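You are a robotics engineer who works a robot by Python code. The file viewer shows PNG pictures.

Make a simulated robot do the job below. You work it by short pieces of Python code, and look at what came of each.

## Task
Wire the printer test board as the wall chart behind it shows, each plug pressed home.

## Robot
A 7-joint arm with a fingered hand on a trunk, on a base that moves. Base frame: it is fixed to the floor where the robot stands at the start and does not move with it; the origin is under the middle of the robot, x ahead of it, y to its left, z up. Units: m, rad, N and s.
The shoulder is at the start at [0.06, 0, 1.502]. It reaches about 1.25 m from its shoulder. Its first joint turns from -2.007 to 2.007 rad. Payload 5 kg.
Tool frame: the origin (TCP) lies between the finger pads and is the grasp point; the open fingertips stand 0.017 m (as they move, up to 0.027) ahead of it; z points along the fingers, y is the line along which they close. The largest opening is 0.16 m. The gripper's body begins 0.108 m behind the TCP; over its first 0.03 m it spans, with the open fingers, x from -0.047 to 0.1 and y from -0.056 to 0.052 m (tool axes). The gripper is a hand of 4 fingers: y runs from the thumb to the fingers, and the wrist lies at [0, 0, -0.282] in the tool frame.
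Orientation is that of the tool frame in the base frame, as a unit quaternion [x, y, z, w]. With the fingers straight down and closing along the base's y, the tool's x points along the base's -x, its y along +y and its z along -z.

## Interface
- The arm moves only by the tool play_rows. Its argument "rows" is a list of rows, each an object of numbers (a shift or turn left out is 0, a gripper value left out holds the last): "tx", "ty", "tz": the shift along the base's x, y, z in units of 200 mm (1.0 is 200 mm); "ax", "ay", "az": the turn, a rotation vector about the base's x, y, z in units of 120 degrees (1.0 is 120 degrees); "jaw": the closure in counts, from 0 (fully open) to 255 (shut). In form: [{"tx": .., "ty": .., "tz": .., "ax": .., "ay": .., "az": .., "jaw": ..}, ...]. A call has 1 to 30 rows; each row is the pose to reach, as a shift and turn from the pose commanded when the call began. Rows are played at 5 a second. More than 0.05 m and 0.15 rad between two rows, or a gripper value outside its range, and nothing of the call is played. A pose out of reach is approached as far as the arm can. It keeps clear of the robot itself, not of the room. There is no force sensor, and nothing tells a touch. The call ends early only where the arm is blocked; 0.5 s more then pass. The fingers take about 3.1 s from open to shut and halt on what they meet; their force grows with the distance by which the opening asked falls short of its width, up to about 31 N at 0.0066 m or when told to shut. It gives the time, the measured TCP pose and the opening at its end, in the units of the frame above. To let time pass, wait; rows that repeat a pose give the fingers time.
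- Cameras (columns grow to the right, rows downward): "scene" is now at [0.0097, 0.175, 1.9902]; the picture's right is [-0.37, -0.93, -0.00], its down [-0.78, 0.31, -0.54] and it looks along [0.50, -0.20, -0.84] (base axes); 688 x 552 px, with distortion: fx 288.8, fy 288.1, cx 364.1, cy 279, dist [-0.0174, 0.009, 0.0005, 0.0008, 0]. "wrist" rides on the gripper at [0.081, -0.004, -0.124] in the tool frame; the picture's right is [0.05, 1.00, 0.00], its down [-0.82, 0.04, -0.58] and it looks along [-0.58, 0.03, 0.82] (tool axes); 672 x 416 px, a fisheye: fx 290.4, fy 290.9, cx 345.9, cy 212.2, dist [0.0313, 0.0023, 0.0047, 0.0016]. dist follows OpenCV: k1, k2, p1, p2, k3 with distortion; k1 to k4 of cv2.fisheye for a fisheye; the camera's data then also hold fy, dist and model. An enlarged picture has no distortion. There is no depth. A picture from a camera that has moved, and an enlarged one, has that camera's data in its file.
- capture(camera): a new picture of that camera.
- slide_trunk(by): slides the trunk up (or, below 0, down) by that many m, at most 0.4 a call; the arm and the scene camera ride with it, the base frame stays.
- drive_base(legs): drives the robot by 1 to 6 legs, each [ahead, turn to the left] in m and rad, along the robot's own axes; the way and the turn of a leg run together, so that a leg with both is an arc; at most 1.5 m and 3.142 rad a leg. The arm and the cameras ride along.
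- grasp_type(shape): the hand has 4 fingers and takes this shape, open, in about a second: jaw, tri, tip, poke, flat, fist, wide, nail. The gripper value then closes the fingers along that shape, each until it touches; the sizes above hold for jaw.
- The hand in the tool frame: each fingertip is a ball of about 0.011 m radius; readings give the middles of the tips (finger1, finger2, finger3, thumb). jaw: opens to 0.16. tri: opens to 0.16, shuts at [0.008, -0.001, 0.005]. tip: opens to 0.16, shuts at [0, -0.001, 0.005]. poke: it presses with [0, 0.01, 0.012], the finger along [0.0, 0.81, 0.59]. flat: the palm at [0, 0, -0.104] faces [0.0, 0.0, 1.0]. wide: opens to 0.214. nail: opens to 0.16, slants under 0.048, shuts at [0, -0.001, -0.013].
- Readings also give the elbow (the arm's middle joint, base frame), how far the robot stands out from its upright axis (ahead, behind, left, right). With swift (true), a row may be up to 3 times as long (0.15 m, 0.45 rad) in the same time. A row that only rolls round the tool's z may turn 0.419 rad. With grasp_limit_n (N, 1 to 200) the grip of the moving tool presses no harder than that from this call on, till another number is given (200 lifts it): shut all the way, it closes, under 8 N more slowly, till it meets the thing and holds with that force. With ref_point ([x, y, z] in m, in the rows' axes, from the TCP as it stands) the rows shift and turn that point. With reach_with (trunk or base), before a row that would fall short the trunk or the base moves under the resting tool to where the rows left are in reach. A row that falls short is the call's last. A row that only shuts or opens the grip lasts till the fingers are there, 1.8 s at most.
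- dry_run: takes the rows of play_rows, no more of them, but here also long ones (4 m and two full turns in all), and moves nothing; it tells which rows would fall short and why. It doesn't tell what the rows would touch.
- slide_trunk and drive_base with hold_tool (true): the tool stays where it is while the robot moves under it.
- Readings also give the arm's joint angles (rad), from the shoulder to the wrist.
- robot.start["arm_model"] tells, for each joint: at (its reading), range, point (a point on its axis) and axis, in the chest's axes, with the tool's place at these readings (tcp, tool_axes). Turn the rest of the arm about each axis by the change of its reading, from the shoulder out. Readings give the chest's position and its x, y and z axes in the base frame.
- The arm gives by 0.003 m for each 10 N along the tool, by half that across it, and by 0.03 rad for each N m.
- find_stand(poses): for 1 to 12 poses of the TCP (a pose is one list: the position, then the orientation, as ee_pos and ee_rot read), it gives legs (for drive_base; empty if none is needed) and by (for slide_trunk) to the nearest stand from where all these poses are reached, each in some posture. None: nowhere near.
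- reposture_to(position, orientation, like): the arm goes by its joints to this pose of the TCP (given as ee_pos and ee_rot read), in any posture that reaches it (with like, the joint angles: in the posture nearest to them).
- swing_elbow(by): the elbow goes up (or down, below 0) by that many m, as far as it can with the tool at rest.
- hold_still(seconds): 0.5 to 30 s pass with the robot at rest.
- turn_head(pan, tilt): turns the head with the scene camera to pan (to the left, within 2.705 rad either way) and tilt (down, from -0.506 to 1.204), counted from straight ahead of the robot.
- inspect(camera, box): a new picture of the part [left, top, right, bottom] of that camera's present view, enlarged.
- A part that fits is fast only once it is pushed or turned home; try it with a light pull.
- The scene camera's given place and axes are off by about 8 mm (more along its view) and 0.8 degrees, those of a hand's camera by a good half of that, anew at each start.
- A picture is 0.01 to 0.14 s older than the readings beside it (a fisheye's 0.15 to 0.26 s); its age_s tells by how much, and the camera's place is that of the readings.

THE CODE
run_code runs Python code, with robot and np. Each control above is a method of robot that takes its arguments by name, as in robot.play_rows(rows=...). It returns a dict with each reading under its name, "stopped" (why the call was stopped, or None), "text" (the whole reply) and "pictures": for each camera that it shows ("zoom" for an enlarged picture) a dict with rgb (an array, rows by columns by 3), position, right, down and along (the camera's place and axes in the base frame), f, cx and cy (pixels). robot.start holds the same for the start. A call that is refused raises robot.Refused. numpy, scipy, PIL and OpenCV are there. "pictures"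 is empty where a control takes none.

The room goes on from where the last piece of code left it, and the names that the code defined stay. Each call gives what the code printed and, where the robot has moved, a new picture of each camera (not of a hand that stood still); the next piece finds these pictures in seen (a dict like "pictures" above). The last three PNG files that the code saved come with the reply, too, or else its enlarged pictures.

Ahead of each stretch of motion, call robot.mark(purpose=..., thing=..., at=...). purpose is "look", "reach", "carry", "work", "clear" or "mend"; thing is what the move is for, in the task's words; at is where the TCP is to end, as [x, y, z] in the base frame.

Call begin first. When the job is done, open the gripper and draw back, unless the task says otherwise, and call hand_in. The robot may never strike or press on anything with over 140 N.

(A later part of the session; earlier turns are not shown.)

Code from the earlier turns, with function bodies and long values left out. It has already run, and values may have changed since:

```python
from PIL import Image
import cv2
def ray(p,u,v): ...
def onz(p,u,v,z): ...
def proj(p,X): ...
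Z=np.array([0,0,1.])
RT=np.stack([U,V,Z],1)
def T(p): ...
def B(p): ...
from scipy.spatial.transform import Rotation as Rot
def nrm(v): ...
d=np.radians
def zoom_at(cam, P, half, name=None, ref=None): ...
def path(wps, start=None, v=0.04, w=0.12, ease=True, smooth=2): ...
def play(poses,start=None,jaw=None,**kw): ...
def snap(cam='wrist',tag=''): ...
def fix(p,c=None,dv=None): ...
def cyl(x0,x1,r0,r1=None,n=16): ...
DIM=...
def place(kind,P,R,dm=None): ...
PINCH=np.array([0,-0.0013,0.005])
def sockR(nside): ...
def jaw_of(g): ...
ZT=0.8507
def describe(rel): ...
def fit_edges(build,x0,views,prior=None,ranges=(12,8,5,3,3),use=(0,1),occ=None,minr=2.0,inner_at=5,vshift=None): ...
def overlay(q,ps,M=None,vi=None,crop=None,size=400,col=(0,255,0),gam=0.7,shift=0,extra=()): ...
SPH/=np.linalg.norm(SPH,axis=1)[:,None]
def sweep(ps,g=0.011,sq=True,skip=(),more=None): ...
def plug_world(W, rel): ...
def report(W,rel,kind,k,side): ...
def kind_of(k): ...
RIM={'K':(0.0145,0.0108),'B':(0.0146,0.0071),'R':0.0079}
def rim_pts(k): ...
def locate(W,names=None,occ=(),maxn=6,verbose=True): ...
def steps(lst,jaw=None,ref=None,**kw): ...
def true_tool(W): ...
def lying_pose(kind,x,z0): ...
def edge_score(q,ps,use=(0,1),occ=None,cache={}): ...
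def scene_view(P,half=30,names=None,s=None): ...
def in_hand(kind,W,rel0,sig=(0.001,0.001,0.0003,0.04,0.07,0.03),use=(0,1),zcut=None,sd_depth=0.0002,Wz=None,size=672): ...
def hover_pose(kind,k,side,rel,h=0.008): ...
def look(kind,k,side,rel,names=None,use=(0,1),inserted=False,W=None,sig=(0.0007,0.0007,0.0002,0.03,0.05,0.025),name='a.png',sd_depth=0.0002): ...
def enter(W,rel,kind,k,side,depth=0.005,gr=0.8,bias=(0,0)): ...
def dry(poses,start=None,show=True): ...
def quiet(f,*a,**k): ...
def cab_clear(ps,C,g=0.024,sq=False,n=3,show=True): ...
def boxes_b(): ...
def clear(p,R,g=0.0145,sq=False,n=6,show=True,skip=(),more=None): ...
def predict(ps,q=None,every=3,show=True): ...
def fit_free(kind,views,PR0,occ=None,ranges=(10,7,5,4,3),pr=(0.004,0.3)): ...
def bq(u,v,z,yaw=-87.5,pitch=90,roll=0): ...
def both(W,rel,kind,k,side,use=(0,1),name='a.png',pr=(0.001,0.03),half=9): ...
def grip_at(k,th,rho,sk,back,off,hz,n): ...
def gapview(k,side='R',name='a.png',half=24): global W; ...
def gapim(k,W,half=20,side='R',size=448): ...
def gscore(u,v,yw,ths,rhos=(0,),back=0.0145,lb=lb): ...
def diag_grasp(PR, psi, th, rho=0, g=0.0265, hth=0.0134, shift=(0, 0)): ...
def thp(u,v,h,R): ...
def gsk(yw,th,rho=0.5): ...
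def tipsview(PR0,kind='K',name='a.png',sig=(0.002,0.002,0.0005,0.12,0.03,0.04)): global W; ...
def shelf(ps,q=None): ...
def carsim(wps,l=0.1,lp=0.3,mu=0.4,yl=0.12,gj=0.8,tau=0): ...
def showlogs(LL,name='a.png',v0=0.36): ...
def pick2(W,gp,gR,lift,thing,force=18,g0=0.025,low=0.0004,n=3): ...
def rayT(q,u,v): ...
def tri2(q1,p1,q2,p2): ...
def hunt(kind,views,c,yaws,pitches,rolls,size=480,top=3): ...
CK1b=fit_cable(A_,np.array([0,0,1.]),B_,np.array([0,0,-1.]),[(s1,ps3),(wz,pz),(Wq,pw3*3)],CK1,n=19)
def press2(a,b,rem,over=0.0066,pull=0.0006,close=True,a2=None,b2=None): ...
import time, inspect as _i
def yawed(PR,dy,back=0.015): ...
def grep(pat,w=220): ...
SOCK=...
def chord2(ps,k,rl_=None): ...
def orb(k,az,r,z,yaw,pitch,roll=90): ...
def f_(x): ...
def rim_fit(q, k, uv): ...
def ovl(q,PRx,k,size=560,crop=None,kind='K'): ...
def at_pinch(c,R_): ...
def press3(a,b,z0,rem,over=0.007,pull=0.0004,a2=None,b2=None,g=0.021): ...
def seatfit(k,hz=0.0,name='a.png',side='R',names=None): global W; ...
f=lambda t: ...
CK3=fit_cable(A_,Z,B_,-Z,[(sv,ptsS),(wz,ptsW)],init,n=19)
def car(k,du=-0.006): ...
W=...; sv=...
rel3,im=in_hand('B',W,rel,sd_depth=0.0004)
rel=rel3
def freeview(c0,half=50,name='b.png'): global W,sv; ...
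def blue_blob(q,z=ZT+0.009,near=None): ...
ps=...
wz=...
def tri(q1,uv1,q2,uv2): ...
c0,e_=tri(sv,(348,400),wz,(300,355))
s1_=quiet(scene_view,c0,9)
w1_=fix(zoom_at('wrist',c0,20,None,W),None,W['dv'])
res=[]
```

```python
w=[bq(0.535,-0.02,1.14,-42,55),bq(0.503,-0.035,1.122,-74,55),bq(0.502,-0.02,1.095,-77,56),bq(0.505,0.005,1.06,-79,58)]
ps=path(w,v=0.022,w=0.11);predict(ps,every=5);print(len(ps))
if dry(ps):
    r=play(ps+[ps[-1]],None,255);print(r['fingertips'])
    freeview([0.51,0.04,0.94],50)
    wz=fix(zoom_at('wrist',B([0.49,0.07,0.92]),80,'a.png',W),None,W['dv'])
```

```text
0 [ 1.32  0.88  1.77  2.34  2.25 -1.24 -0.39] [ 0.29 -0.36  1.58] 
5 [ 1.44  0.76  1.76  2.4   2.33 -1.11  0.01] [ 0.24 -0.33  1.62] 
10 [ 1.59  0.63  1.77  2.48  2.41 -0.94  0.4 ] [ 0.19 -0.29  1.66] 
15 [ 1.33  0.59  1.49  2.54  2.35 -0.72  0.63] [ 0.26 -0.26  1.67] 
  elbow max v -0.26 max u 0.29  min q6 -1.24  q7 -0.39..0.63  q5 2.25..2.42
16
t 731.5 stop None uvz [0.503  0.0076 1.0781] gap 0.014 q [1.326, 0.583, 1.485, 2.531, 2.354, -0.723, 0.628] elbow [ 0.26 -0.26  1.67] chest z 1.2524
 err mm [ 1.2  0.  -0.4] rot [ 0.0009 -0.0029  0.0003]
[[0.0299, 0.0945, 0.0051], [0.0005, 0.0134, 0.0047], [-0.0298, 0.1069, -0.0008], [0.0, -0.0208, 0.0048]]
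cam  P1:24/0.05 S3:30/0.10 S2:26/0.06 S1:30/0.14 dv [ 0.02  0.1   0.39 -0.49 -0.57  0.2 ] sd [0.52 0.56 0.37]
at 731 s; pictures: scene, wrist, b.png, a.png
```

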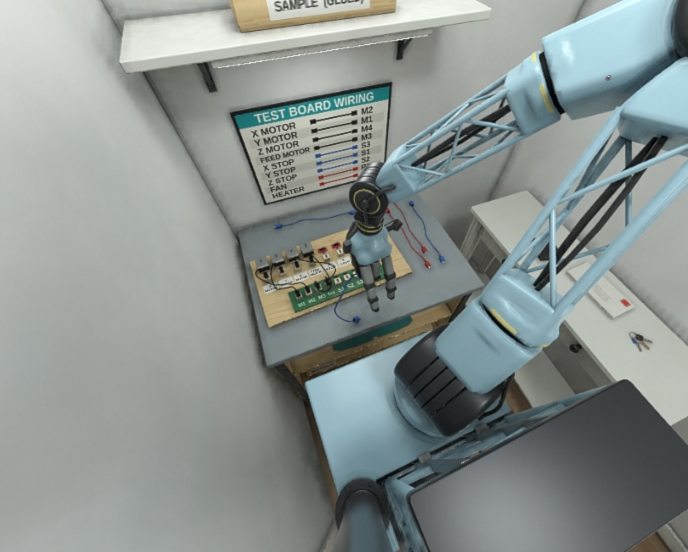

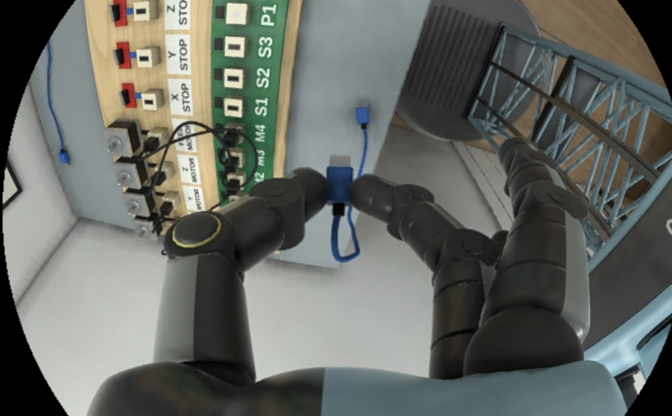

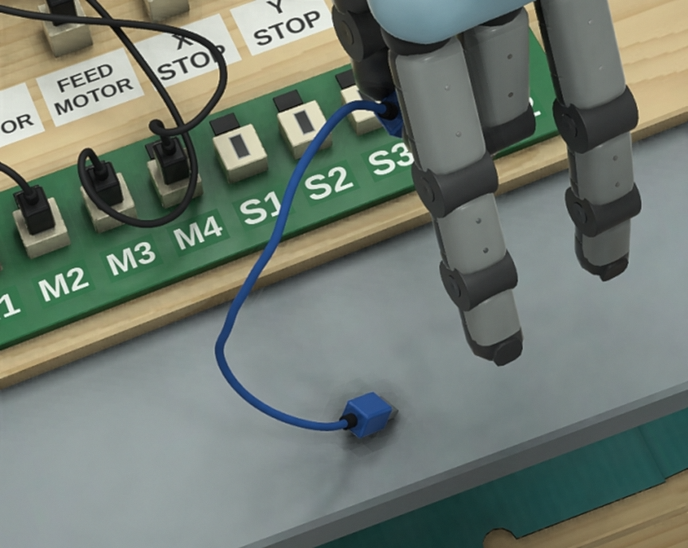

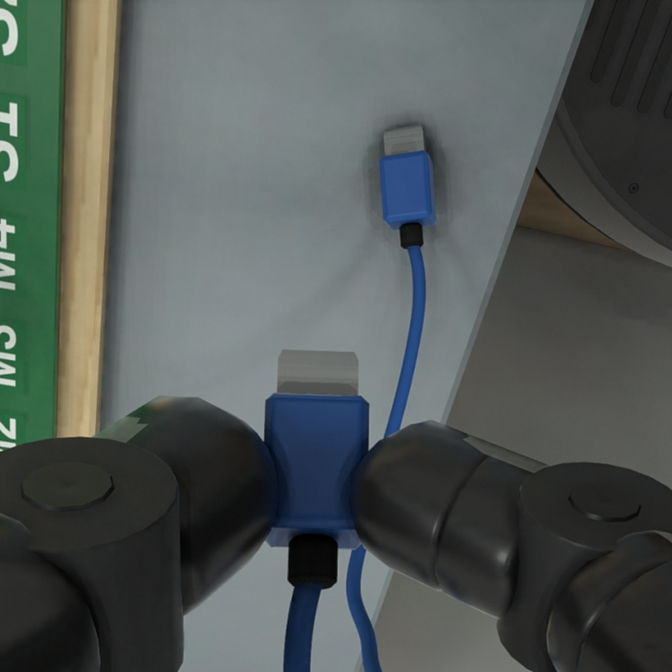

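```python
hv=hover_pose('B','S1','R',rel,0.010)
w=[bq(0.52,0.022,1.02,-82,63),bq(0.562,0.032,0.982,-85,72),bq(0.608,0.028,0.952,-87,83),bq(0.627,0.032,0.926,-88,89),hv]
ps=path(w,v=0.025,w=0.11);predict(ps,every=5);sweep(ps,0.014,True);cab_clear(ps,CK3,0.014,True,2);cab_clear(ps,CK1b,0.014,True,1);print(len(ps))
if dry(ps):
    robot.mark(purpose='carry',thing='blue lead plug to S1',at=list(hover_pose('B','S1','R',rel,0.0)[0]))
    r=play(ps+[ps[-1]],None,255);print(r['fingertips'])
    sv=quiet(scene_view,B([0.55,0.06,0.90]),50);Image.fromarray(sv['rgb']).save('b.png')
    W,rel=look('B','S1','R',rel)
```

```text
0 [ 1.29  0.6   1.44  2.53  2.34 -0.69  0.65] [ 0.27 -0.26  1.66] 
5 [ 1.17  0.95  1.18  2.36  2.27 -0.59  0.59] [ 0.35 -0.37  1.53] 
10 [ 1.16  1.25  1.1   2.22  2.28 -0.57  0.44] [ 0.38 -0.42  1.39] 
  elbow max v -0.26 max u 0.38  min q6 -0.69  q7 0.42..0.70  q5 2.26..2.34
  min clearance [((20.7, 'thtip', 'S1'), 10), ((25.3, 'thtip', 'S1'), 9), ((36.3, 'thtip', 'S2'), 8)]
  cable [(np.float64(-1.9), 10, 'thdip', [0.658, 0.054, 0.94]), (np.float64(4.8), 9, 'thdip', [0.655, 0.053, 0.942])]
  cable [(np.float64(19.0), 10, 'thtip', [0.647, 0.079, 0.907])]
11
t 734.1 stop None uvz [0.6255 0.0476 0.9242] gap 0.0145 q [1.155, 1.243, 1.098, 2.211, 2.295, -0.576, 0.436] elbow [ 0.38 -0.42  1.4 ] chest z 1.2541
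 err mm [0.8 2.  0.5] rot [-0.0014  0.0077  0.0086]
[[0.03, 0.0955, 0.0053], [0.0005, 0.0134, 0.0047], [-0.0298, 0.1069, -0.0008], [0.0, -0.0208, 0.0048]]
search 0.54 (next -) [  0.6  -0.4   0.1  21.8 -13.6   8.1]
d [-0.   -0.01  0.04  7.85  1.21  0.52] depth 0.03 rms 0.61 n 187
 theta 38.1 rho 0.4 skew 1.3  pinch in plug mm [-13.9  -1.8   4. ] tip in tool [12.41 -3.68 27.28]
cam  S3:30/0.05 S2:29/0.07 YS:27/0.07 S1:32/0.05 XS:29/0.05 dv [ 0.59 -0.94 -1.   -1.37  0.66  0.97] sd [0.15 0.17 0.13]
tip - socket mm [ 1.18 -0.52 11.32] front [ 1.17 -0.42 20.32] rot err deg [-0.68 -0.06 -1.27]
at 734 s; pictures: scene, wrist, b.png, a.png
```

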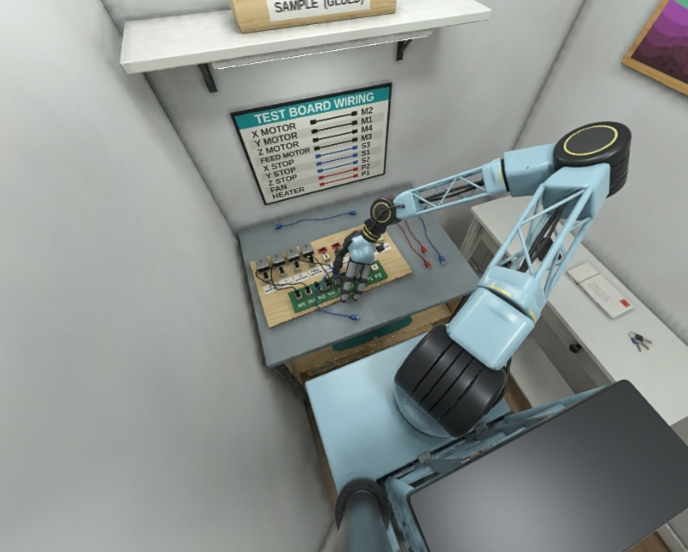

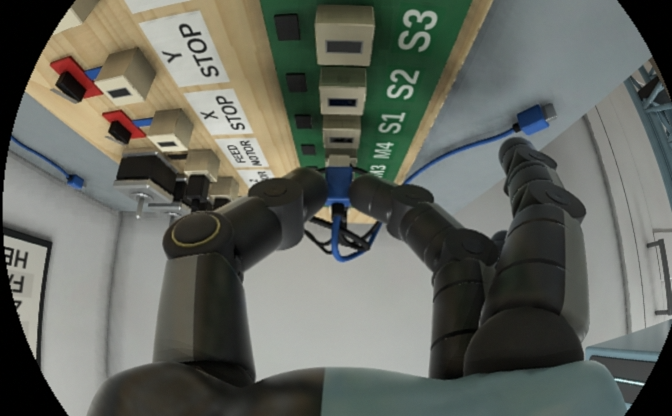

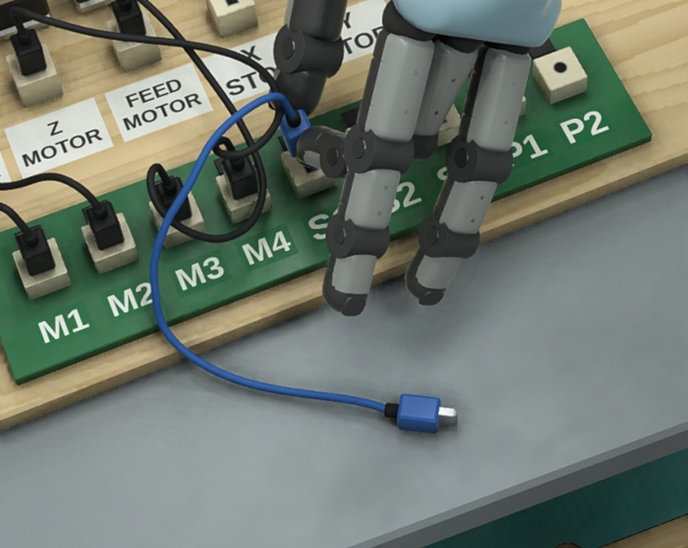

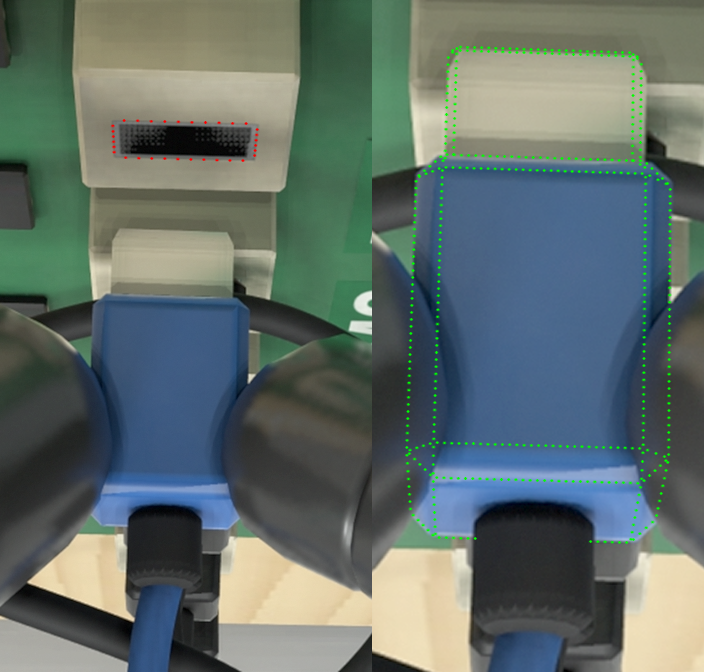

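```python
rel_b=both(W,rel,'B','S1','R',pr=(0.001,0.03))
print(RIM)
hp_=hover_pose('B','S1','R',rel_b,-DIM['B'][3]);clear(*hp_,0.014,True,skip=(),n=6)
```

```text
theta 37.5 rho 0.2 skew 1.3  pinch in plug mm [-13.5  -1.7   3.1] tip in tool [12.62 -3.6  26.58]
tip - socket mm [ 1.13 -1.15 11.75] front [ 1.13 -1.14 20.75] rot err deg [-0.05  0.   -1.06]
{'K': (0.0145, 0.0108), 'B': (0.0146, 0.0071), 'R': 0.0079}
   [(2.4, 'thtip', 'S1'), (5.8, 'f2tip', 'S1'), (13.3, 'thtip', 'S2'), (16.8, 'thtip', 'pcb'), (17.2, 'f2tip', 'S2'), (18.3, 'f2tip', 'pcb')]
at 734 s; pictures: a.png
```

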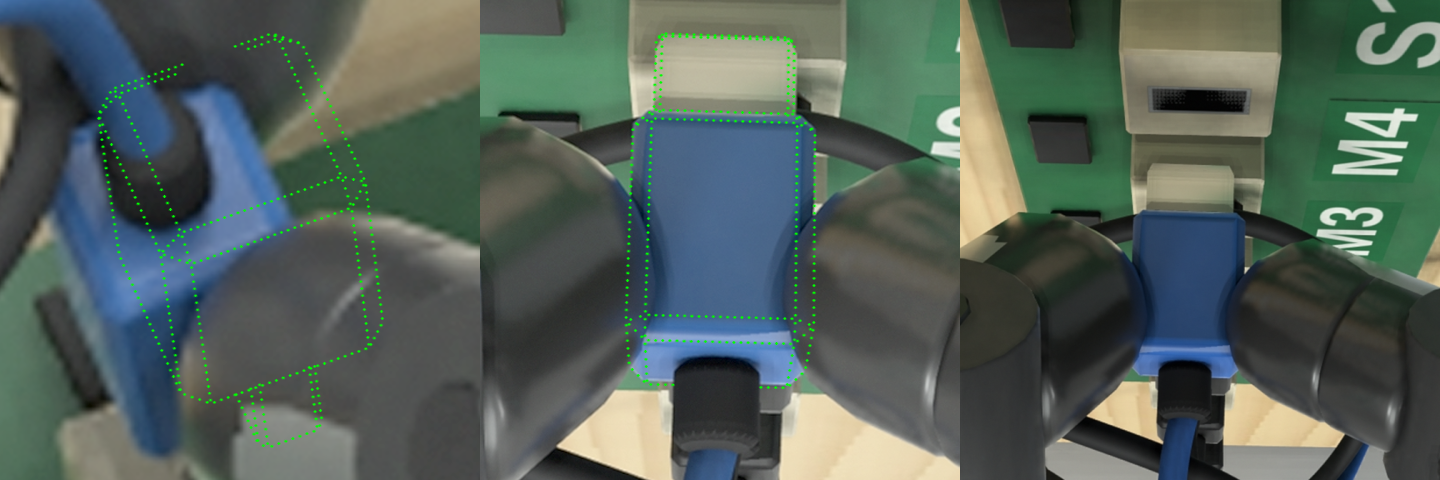

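```python
P,R=true_tool(W);ft=np.array(W['rd']['fingertips']);occ=[P+R@ft[3]+SPH*0.014,P+R@ft[1]+SPH*0.0125];Pp,Rp=plug_world(W,rel)
wq=fix(zoom_at('wrist',Pp,56,None,W),None,W['dv']);s_=quiet(scene_view,Pp+B([0,0.004,0.005]),9)
c0=onz(sv,420,412,ZT+0.008);s1_=quiet(scene_view,c0,9);w1_=fix(zoom_at('wrist',c0,34,None,W),None,W['dv'])
Image.fromarray(np.hstack([cv2.resize(q['rgb'],(int(q['rgb'].shape[1]*480/q['rgb'].shape[0]),480)) for q in (s_,s1_,w1_)])).save('a.png')
PRF,im=hunt('B',[s1_,w1_],c0+B([-0.004,-0.009,0]),(-113,),(0,),(90,80));Image.fromarray(im).save('b.png')
```

```text
1097 [0.4813 0.0386 0.8573] [-119.    3.   80.]
1097 [0.4813 0.0386 0.8573] [-119.    3.   80.]
at 734 s; pictures: a.png, b.png
```

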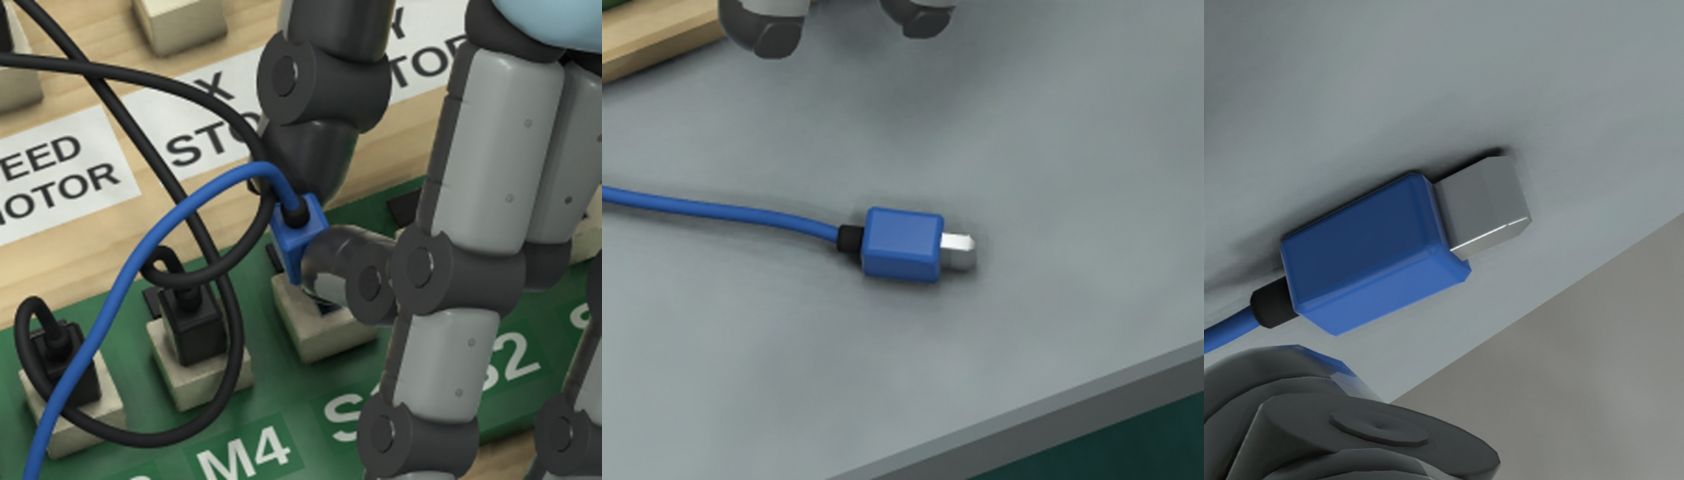

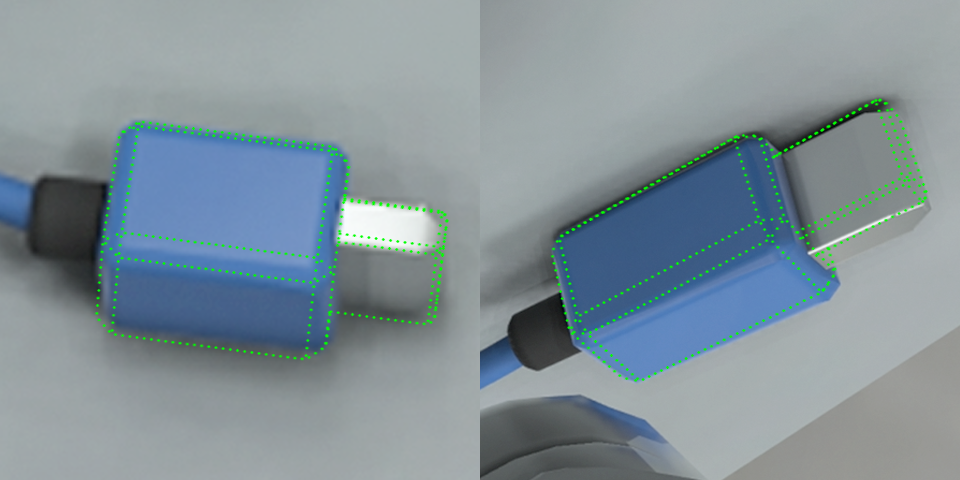

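```python
def fit_dims(kind,views,PR0,occ=None,ranges=(20,14,10,7,5,4,3),table=False,use=(0,1),sdim=0.0015):
    d0=DIM[kind].copy()
    def bld(x):
        dm=d0.copy();dm[:6]+=x[6:12];return place(kind,PR0[0]+x[:3],Rot.from_rotvec(x[3:6]).as_matrix()@PR0[1],dm)
    def pri(x):
        o=np.r_[x[:3]/0.004,x[3:6]/0.1,x[6:12]/sdim]
        if table: o=np.r_[o,(min(p[:,2].min() for p in bld(x)[:2])-ZT)/0.0001]
        return o
    x,sd,M,rms=fit_edges(bld,np.zeros(12),views,prior=pri,ranges=ranges,occ=occ,use=use)
    dm=d0.copy();dm[:6]+=x[6:12];PR=(PR0[0]+x[:3],Rot.from_rotvec(x[3:6]).as_matrix()@PR0[1])
    print('dims',np.round(dm[:6]*1000,2),'sd',np.round(sd[6:]*1000,2),'rms %.2f'%rms,'front',T(PR[0]),'ypr',np.round(np.degrees(Rot.from_matrix(RT.T@PR[1]).as_euler('ZYX')),1))
    return dm,PR,np.hstack([overlay(q,bld(x),size=400) for q in views])
ims=[]
PR0=lying_pose('B',np.array([0.4813,0.0386,0.0004,d(-118),0,d(90)]),ZT)
dm1,PRF,im=fit_dims('B',[s1_,w1_],PR0,table=True);ims.append(im)
los=nrm(Pp-wq['position']);k_=1.035;DIM0B=DIM['B'].copy();DIM['B'][:6]*=k_
dm2,PRh,im=fit_dims('B',[s_,wq],(wq['position']+(Pp-wq['position'])*k_,Rp),occ=occ);ims.append(im);DIM['B']=DIM0B.copy()
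print(np.round((T(PRh[0])-SOCK['S1'])*1000,1))
Image.fromarray(np.vstack(ims)).save('a.png')
```

```text
dims [20.03 15.61 14.26  8.75  7.65  6.24] sd [0.04 0.08 0.13 0.05 0.24 0.31] rms 0.59 front [0.4814 0.0382 0.8582] ypr [-119.1    0.    90. ]
dims [20.96 16.12 12.8   8.4  12.26  4.77] sd [0.06 0.05 0.24 0.11 0.05 0.47] rms 0.67 front [0.6281 0.0559 0.9055] ypr [-93.8  84.3  -6. ]
[ 0.9  3.1 18.2]
at 734 s; pictures: a.png
```

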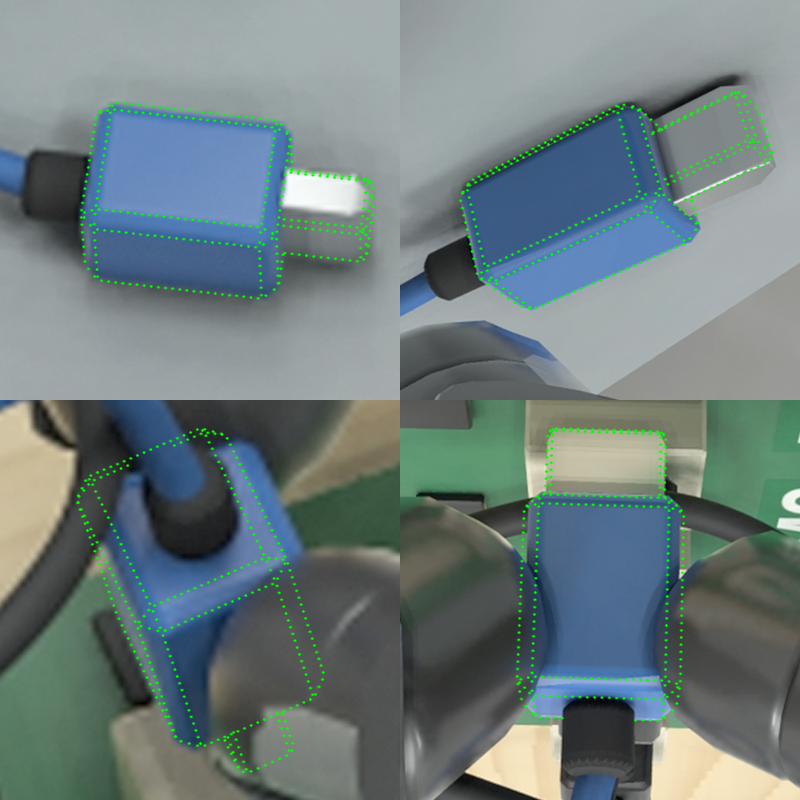

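```python
DIM['B']=np.array([0.0200,0.0156,0.0142,0.009,0.0122,0.0047,0.0016,0.0005])
def multi_hand(kind,views,PR0,occ,depths=(0,0.002,0.004,0.006),tilts=(0,),ax=None,size=480,name='a.png',top=4,use=(0,1),ranges=(8,6,4,3,3)):
    wq=views[-1];los=nrm(PR0[0]-wq['position']);ax=wq['right'] if ax is None else ax;res=[]
    for dd in depths:
        for tl in tilts:
            c=PR0[0]-PR0[1][:,0]*0.008;dR=Rot.from_rotvec(np.array(ax)*d(tl)).as_matrix()
            try: PRf=quiet(fit_free,kind,views,(c+dR@(PR0[0]-c)+los*dd,dR@PR0[1]),occ=occ,ranges=ranges)
            except Exception: continue
            res.append(([edge_score(q,place(kind,*PRf),use,occ) for q in views],PRf))
    res.sort(key=lambda a:-sum(a[0]))
    Image.fromarray(np.hstack([overlay(q,place(kind,*res[0][1]),size=size) for q in views])).save(name)
    return res[:top]
def show_res(res,k,kind):
    for sc,PRf in res: print(np.round(sc),'tip',np.round((T(PRf[0]+PRf[1][:,0]*DIM[kind][3])-SOCK[k])*1000,1),'rot',np.round(np.degrees(T(Rot.from_matrix(PRf[1]@sockR('R').T).as_rotvec())),1))
res=multi_hand('B',[s_,wq],(Pp,Rp),occ,depths=(0.002,0.003,0.004,0.005,0.006),tilts=(-5,0,5),top=7);show_res(res,'S1','B')
```

```text
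[137. 595.] tip [ 0.8  1.2 10.5] rot [-1.9  1.   1.6]
[182. 538.] tip [0.9 2.4 9.9] rot [-2.6 -0.3 -1.2]
[182. 538.] tip [0.9 2.4 9.9] rot [-2.6 -0.3 -1.3]
[180. 538.] tip [0.9 2.4 9.9] rot [-2.5 -0.3 -1.3]
[173. 538.] tip [0.8 2.4 9.9] rot [-2.8  1.4  0.8]
[202. 506.] tip [0.7 4.1 8.9] rot [-3.5  0.9  0.9]
[170. 538.] tip [0.8 2.3 9.9] rot [-2.7  1.3  0.9]
at 734 s; pictures: a.png
```

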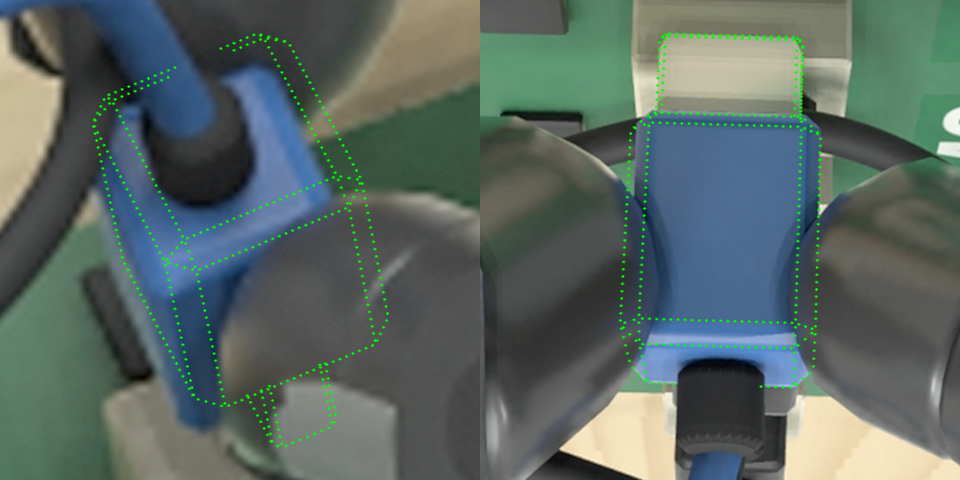

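```python
s_=scene_view(Pp+B([0,0.012,0.0]),12)
im=(255*(s_['rgb']/255.)**0.7).astype(np.uint8)
def dots(im,q,X,col,r=14):
    for pt in proj(q,X): cv2.circle(im,tuple((pt*16).astype(int).tolist()),r,col,-1,cv2.LINE_AA,4)
for k in ('M4','M3'): dots(im,s_,place('K',B(SOCK[k]),sockR('R'))[0],(0,255,0),20)
for k in ('S1','S2','S3'): dots(im,s_,rim_pts(k)[0],(255,0,0))
dots(im,s_,place('B',*res[0][1])[0],(255,255,0),20)
print({k:np.round(v,4).tolist() for k,v in boxes_b().items() if k in('S1','M4')})
Image.fromarray(im).resize((1376,1096),Image.BICUBIC).save('a.png')
```

```text
scene ['XS', 'P2'] [ 0.12 -0.06 -0.11  0.17  0.3  -0.29]
{'M4': [[0.6285, 0.0765, 0.8], [0.6505, 0.0985, 0.8874]], 'S1': [[0.6282, 0.0405, 0.8], [0.6502, 0.0625, 0.8874]]}
at 734 s; pictures: a.png
```

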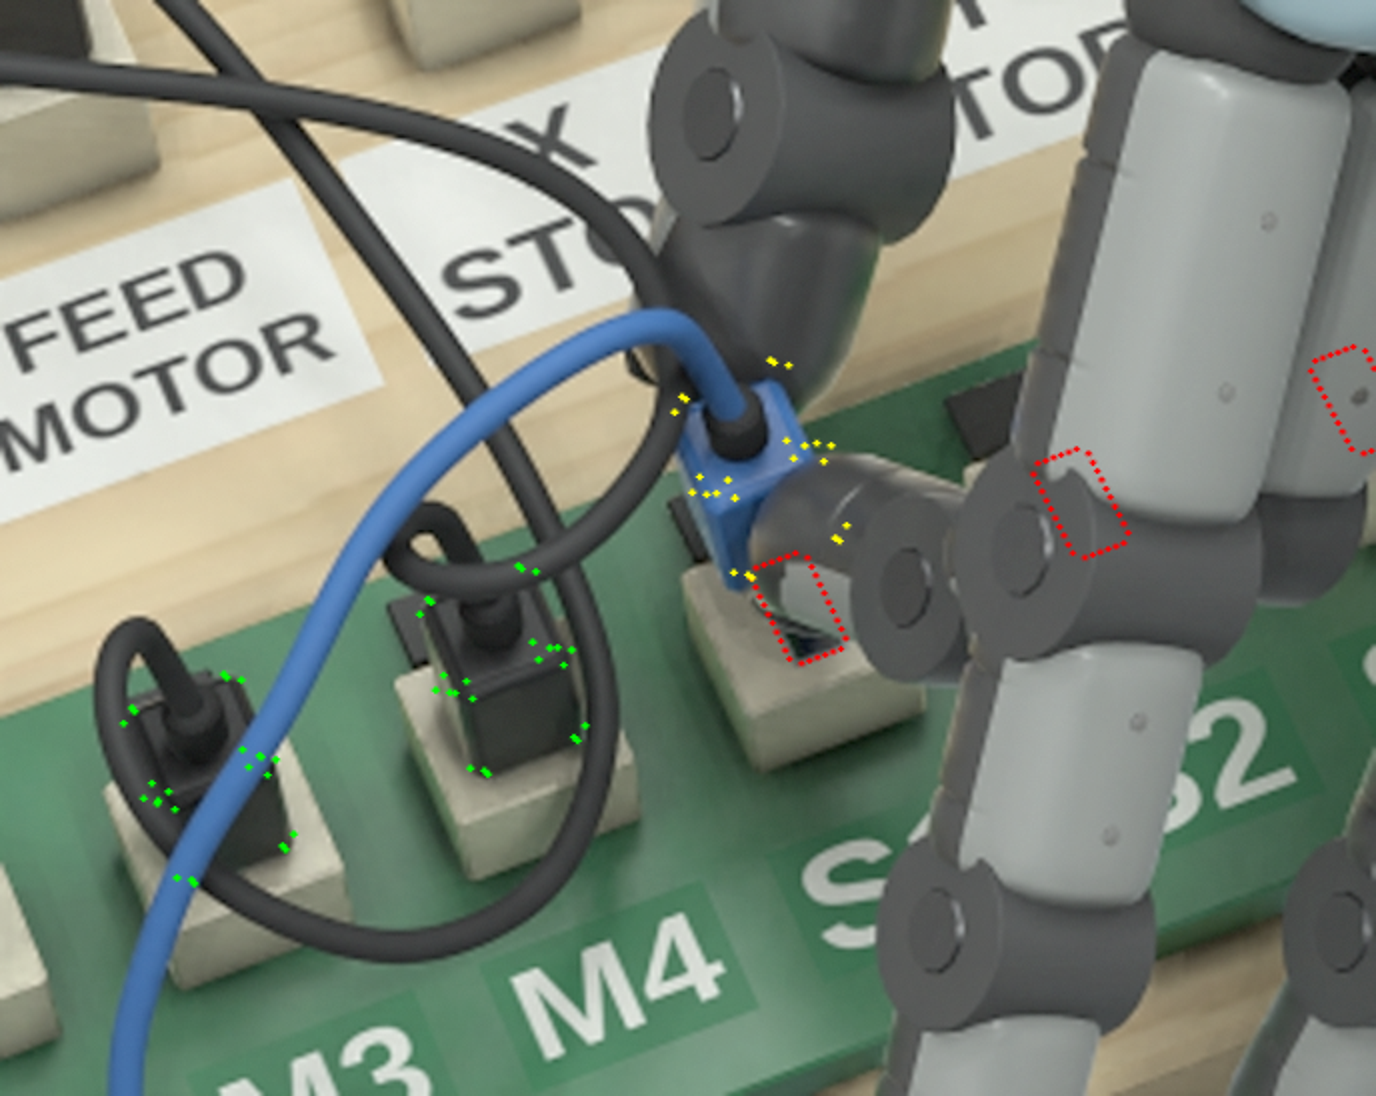

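```python
PRw=res[0][1];los=nrm(PRw[0]-wq['position']);s2_=quiet(scene_view,Pp+B([0,0.003,0.008]),9)
ims=[]
for dd in (0.001,0.002,0.003,0.004):
    PRx=(PRw[0]+los*dd,PRw[1]);bt_=cyl(-DIM['B'][0]-0.0001,-DIM['B'][0],0.0034)@PRx[1].T+PRx[0];bt2=cyl(-DIM['B'][0]-0.006,-DIM['B'][0]-0.0059,0.0034)@PRx[1].T+PRx[0]
    ims.append(overlay(s2_,place('B',*PRx),size=400,extra=[bt_[:len(bt_)//2],bt2[:len(bt2)//2]],crop=75));print(np.round((T(PRx[0]+PRx[1][:,0]*0.009)-SOCK['S1'])*1000,1))
Image.fromarray(np.hstack(ims)).save('a.png')
```

```text
[ 0.8  2.1 10.1]
[0.8 3.  9.7]
[0.7 3.9 9.2]
[0.7 4.8 8.8]
at 734 s; pictures: a.png
```

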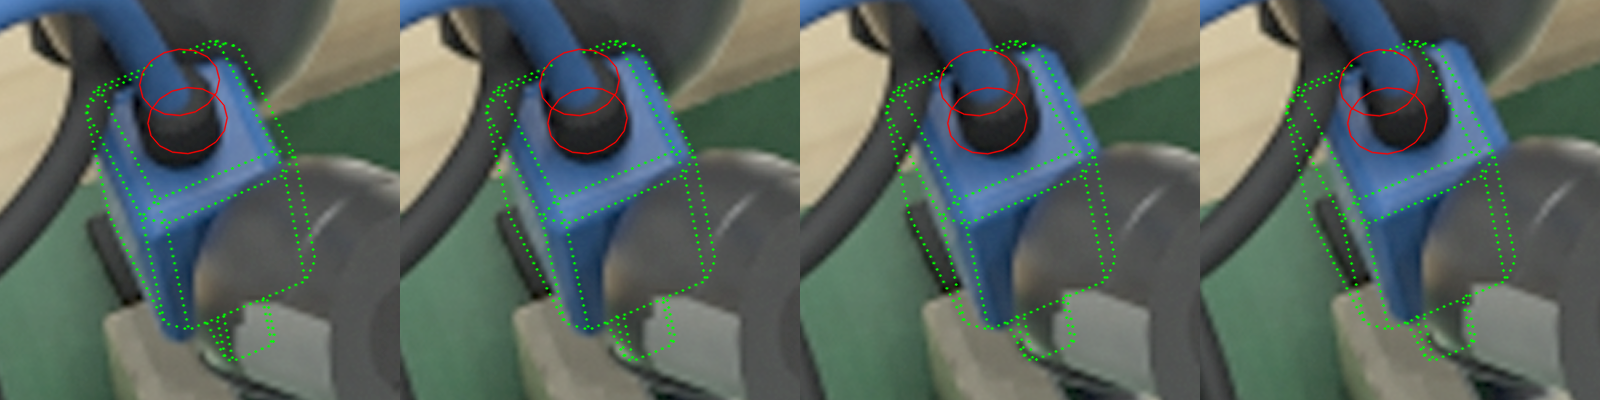

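```python
def rel_from(W,kind,k,tip,rot=(0,0,0),side='R'):
    P,R=true_tool(W);Rp=Rot.from_rotvec(B(d(np.array(rot,float)))).as_matrix()@sockR(side);Pp=B(SOCK[k]+np.array(tip)/1000)-Rp[:,0]*DIM[kind][3]
    r_=(R.T@(Pp-P),R.T@Rp);describe(r_);return r_
rel=rel_from(W,'B','S1',(0.5,2.7,9.5),(-0.7,0.5,0))
robot.mark(purpose='work',thing='blue plug into S1',at=list(hover_pose('B','S1','R',rel,-0.009)[0]))
r=enter(W,rel,'B','S1','R',depth=0.0045);print(r['fingertips'])
W=snap();locate(W);P,R=true_tool(W);report(W,rel,'B','S1','R');Pp,Rp=plug_world(W,rel)
wq=fix(zoom_at('wrist',Pp,44,None,W),None,W['dv']);s_=quiet(scene_view,Pp+Z*0.005,9)
Image.fromarray(np.hstack([ovl(q,(Pp,Rp),'S1',kind='B',size=500) for q in (s_,wq)]+[cv2.resize(wq['rgb'],(500,500),interpolation=cv2.INTER_AREA)])).save('a.png')
```

```text
theta 38.1 rho -0.9 skew 0.8  pinch in plug mm [-15.7  -1.5   7.2] tip in tool [10.95 -3.08 30.7 ]
tip - socket mm [0.5 2.7 9.5] front [ 0.58  2.81 18.5 ] rot err deg [-0.7  0.5  0. ]
t 735.5 stop None uvz [0.6247 0.0428 0.9095] gap 0.013 q [1.161, 1.271, 1.079, 2.201, 2.279, -0.565, 0.415] elbow [ 0.38 -0.43  1.38] chest z 1.2541
[[0.03, 0.0955, 0.0053], [-0.0002, 0.0122, 0.0042], [-0.0298, 0.1069, -0.0008], [0.0007, -0.0165, 0.0031]]
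cam  S3:31/0.05 S2:23/0.04 YS:28/0.09 S1:23/0.01 XS:31/0.04 dv [ 0.85  0.03  1.39 -1.78  1.51  1.51] sd [0.14 0.14 0.14]
tip - socket mm [ 0.01  0.69 -6.24] front [0.03 0.7  2.76] rot err deg [-0.06  0.14 -0.01]
at 736 s; pictures: scene, wrist, a.png
```

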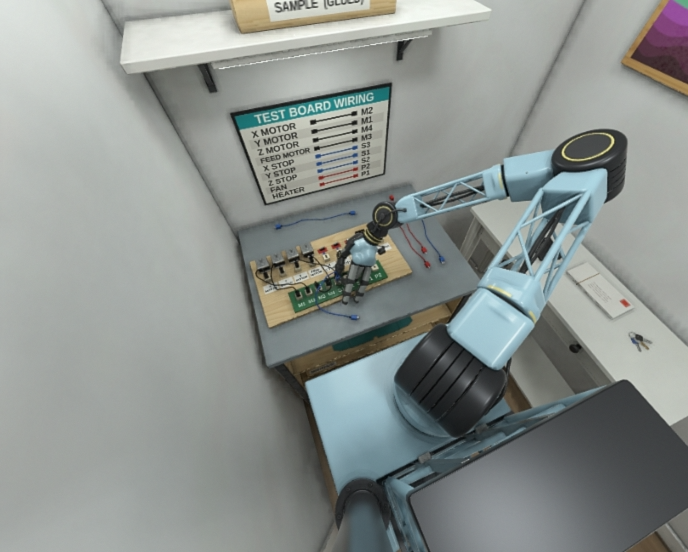

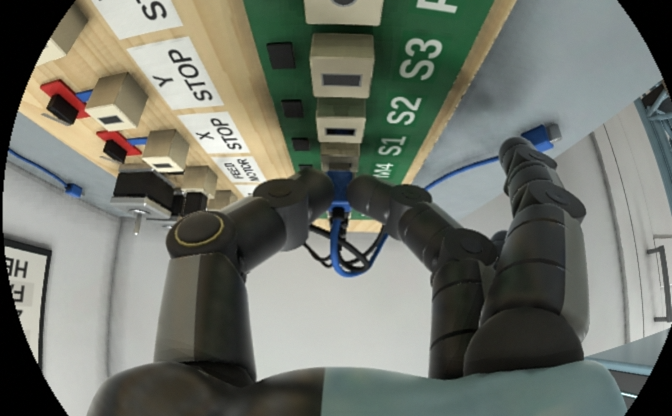

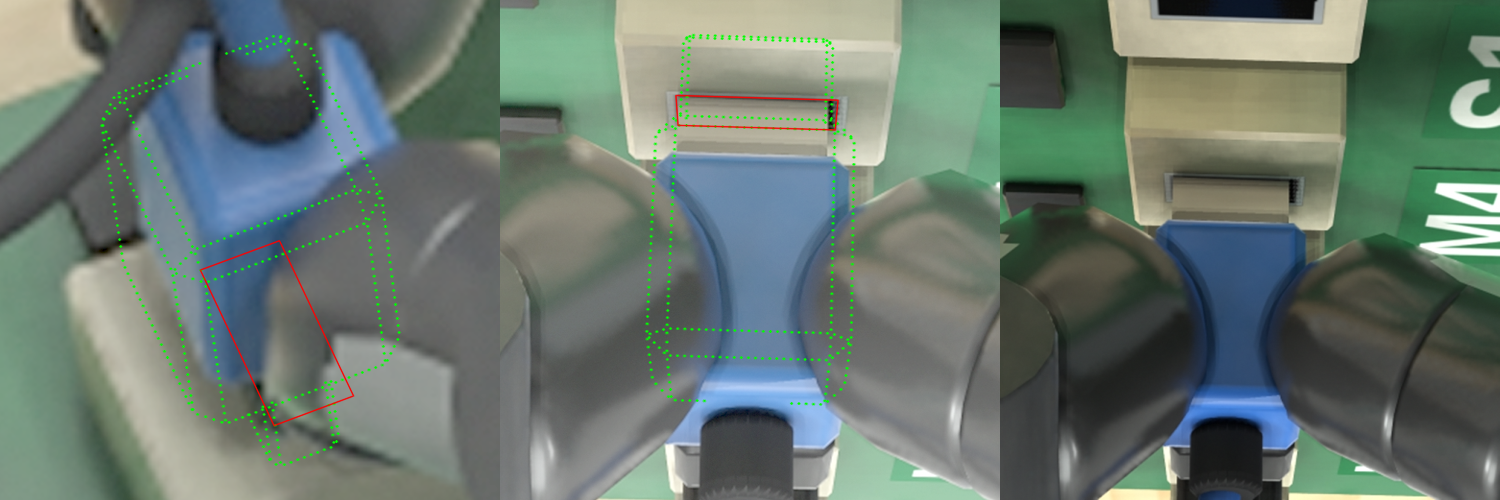

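```python
ft=np.array(W['rd']['fingertips']);occ=[P+R@ft[3]+SPH*0.0145,P+R@ft[1]+SPH*0.0125]
res=multi_hand('B',[s_,wq],(B(SOCK['S1'])+Z*0.006,sockR('R')),occ,depths=(-0.001,0,0.001),tilts=(-6,0,6),top=5,ranges=(12,8,6,4,3));show_res(res,'S1','B')
print('pinch',np.round((T(P+R@PINCH)-SOCK['S1'])*1000,1))
```

```text
[110. 403.] tip [ 0.4  0.3 -2. ] rot [ 4.  -0.8 -1.6]
[110. 402.] tip [ 0.4  0.3 -2. ] rot [ 4.  -0.9 -1.6]
[110. 401.] tip [ 0.4  0.3 -2. ] rot [ 4.  -0.9 -1.6]
[110. 401.] tip [ 0.4  0.3 -2. ] rot [ 4.  -0.9 -1.6]
[110. 402.] tip [ 0.4  0.3 -2. ] rot [ 4.  -0.9 -1.6]
pinch [-1.2 -6.6 18.5]
at 736 s; pictures: a.png
```

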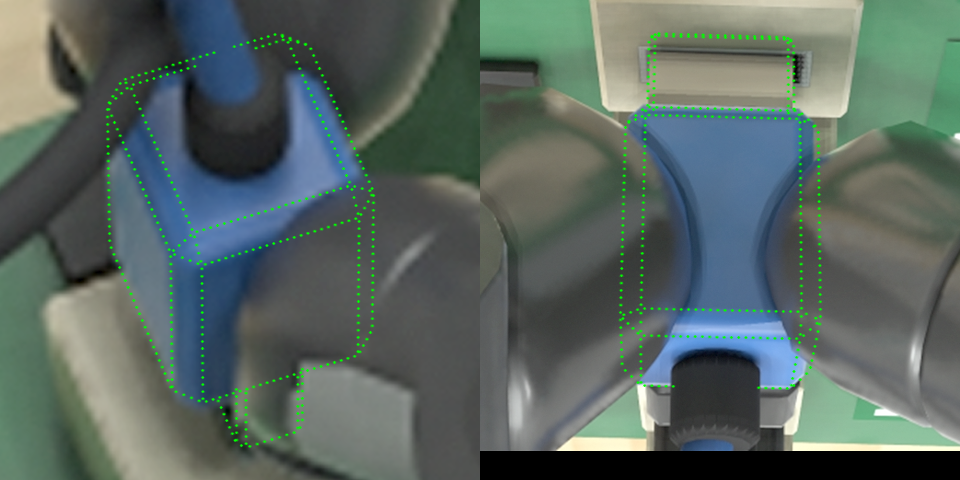

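```python
r=steps([(-0.0003,0.0006,-0.0004),(-0.0004,0.001,-0.0018),(-0.0004,0.001,-0.0036),(-0.0004,0.001,-0.005),(-0.0004,0.001,-0.005)],jaw=255,grasp_limit_n=22);print(r['fingertips'])
def infit(k,hz,tilts=(-5,0,5),name='a.png',names=None,side='R'):
    global W,s_,wq
    kd=kind_of(k);W=snap();locate(W,names);P,R=true_tool(W);c_=B(SOCK[k])+Z*(hz+0.005)
    wq=fix(zoom_at('wrist',c_,44,None,W),None,W['dv']);s_=quiet(scene_view,c_+Z*0.004,9)
    ft=np.array(W['rd']['fingertips']);occ=[P+R@ft[3]+SPH*0.0145,P+R@ft[1]+SPH*0.0125]
    hs=hz if hasattr(hz,'__len__') else (hz-0.0015,hz,hz+0.0015);res=[]
    for h in hs: res+=multi_hand(kd,[s_,wq],(B(SOCK[k])+Z*h,sockR(side)),occ,depths=(0,),tilts=tilts,ranges=(10,7,5,4,3),use=(0,),name=name)
    res.sort(key=lambda a:-sum(a[0]))
    for sc,PRf in res[:3]: print(np.round(sc),'front',np.round((T(PRf[0])-SOCK[k])*1000,1),'rot',np.round(np.degrees(T(Rot.from_matrix(PRf[1]@sockR(side).T).as_rotvec())),1))
    print('pinch',np.round((T(P+R@PINCH)-SOCK[k])*1000,1))
    Image.fromarray(np.hstack([ovl(q,res[0][1],k,kind=kd,size=460) for q in (s_,wq)]+[cv2.resize(wq['rgb'],(460,460),interpolation=cv2.INTER_AREA)])).save(name);return res[0][1]
PRf=infit('S1',0.004)
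```

```text
t 736.6 stop None uvz [0.6238 0.0438 0.9059] gap 0.0121 q [1.159, 1.276, 1.072, 2.201, 2.272, -0.56, 0.414] elbow [ 0.38 -0.43  1.38] chest z 1.2542
[[0.03, 0.0955, 0.0053], [0.0006, 0.0109, 0.0045], [-0.0298, 0.1069, -0.0008], [0.0002, -0.0152, 0.0015]]
cam  S3:29/0.03 S2:25/0.07 YS:28/0.05 S1:22/0.02 XS:28/0.03 dv [0.63 0.42 1.79 0.48 1.77 2.42] sd [0.14 0.14 0.14]
[ 88. 191.] front [-0.3  1.2  4.9] rot [12.1 -2.3 -6.5]
[ 88. 179.] front [ 0.1 -1.1  4.9] rot [-2.4  2.1  1.8]
[ 86. 171.] front [ 0.1 -0.7  3. ] rot [ -7.5  -6.  -11.2]
pinch [-1.5 -6.1 15.7]
at 737 s; pictures: scene, wrist, a.png
```

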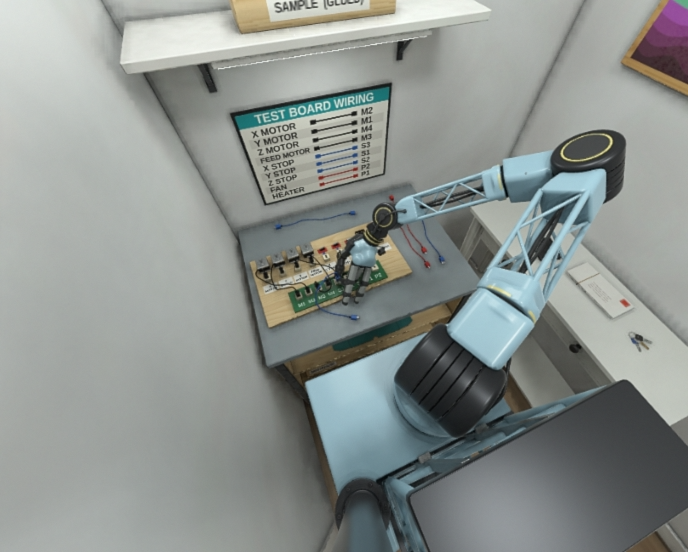

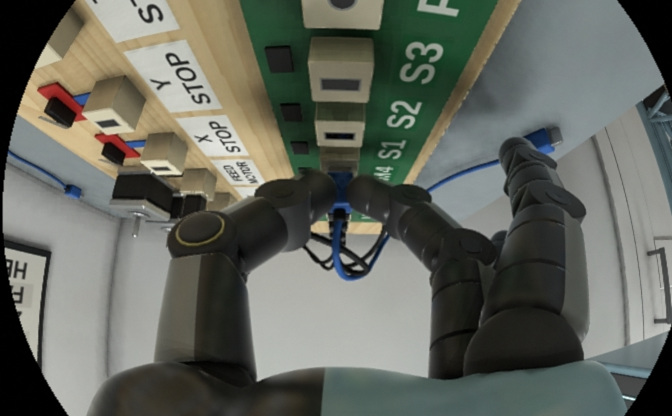

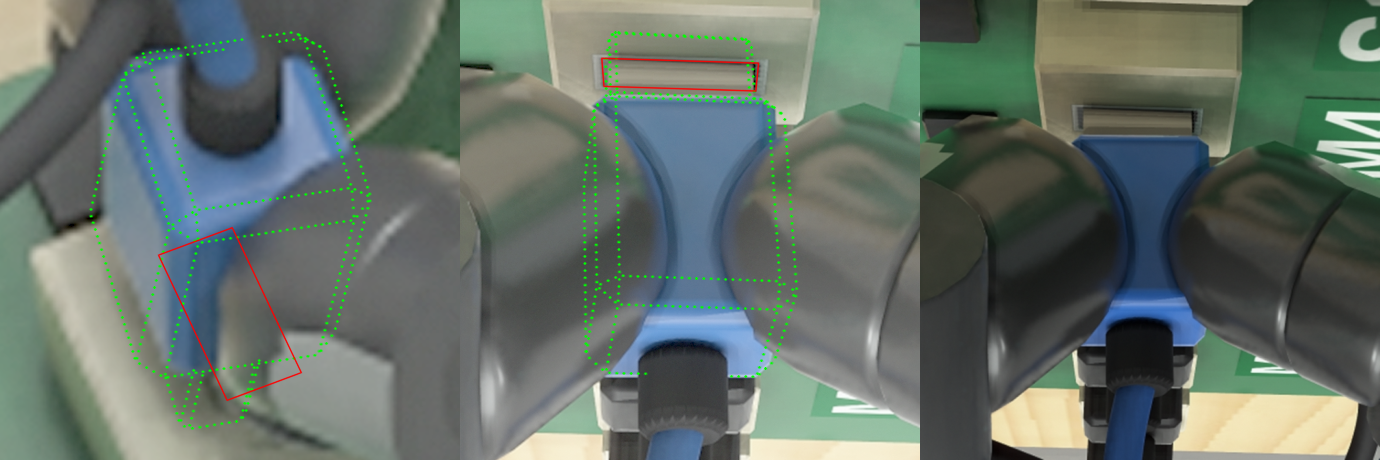

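```python
P,R=true_tool(W);pc=T(P+R@PINCH)-SOCK['S1'];tg=np.array([0,-0.0012,0.0205])-pc;print(tg)
j=jaw_of(0.0225)
r=steps([(0,0,0.0012,j),(0,0.0003,0.0015,j),(*(tg*0.5),j),(*tg,j),(*tg,j)]);print(r['fingertips'])
PRf=infit('S1',0.005)
```

```text
[0.0015 0.0049 0.0048]
t 738.1 stop None uvz [0.6251 0.049  0.9097] gap 0.0214 q [1.15, 1.269, 1.075, 2.204, 2.276, -0.557, 0.426] elbow [ 0.38 -0.42  1.38] chest z 1.2541
[[0.0303, 0.1114, -0.0045], [0.0002, 0.0194, 0.0047], [-0.0304, 0.1137, -0.0052], [0.0007, -0.0225, 0.0042]]
cam  S3:27/0.04 S2:19/0.04 S1:23/0.04 YS:24/0.06 XS:29/0.05 dv [-0.19 -0.82  0.97 -2.2   2.47  1.95] sd [0.14 0.15 0.14]
[164. 713.] front [-0.1  0.6  5. ] rot [ 4.8 -1.2  0.9]
[164. 713.] front [-0.1  0.6  5. ] rot [ 4.8 -1.2  1. ]
[153. 705.] front [ 0.3 -2.1  5.5] rot [-7.  -2.4 -0.2]
pinch [-1.2 -1.5 18.4]
at 738 s; pictures: scene, wrist, a.png
```

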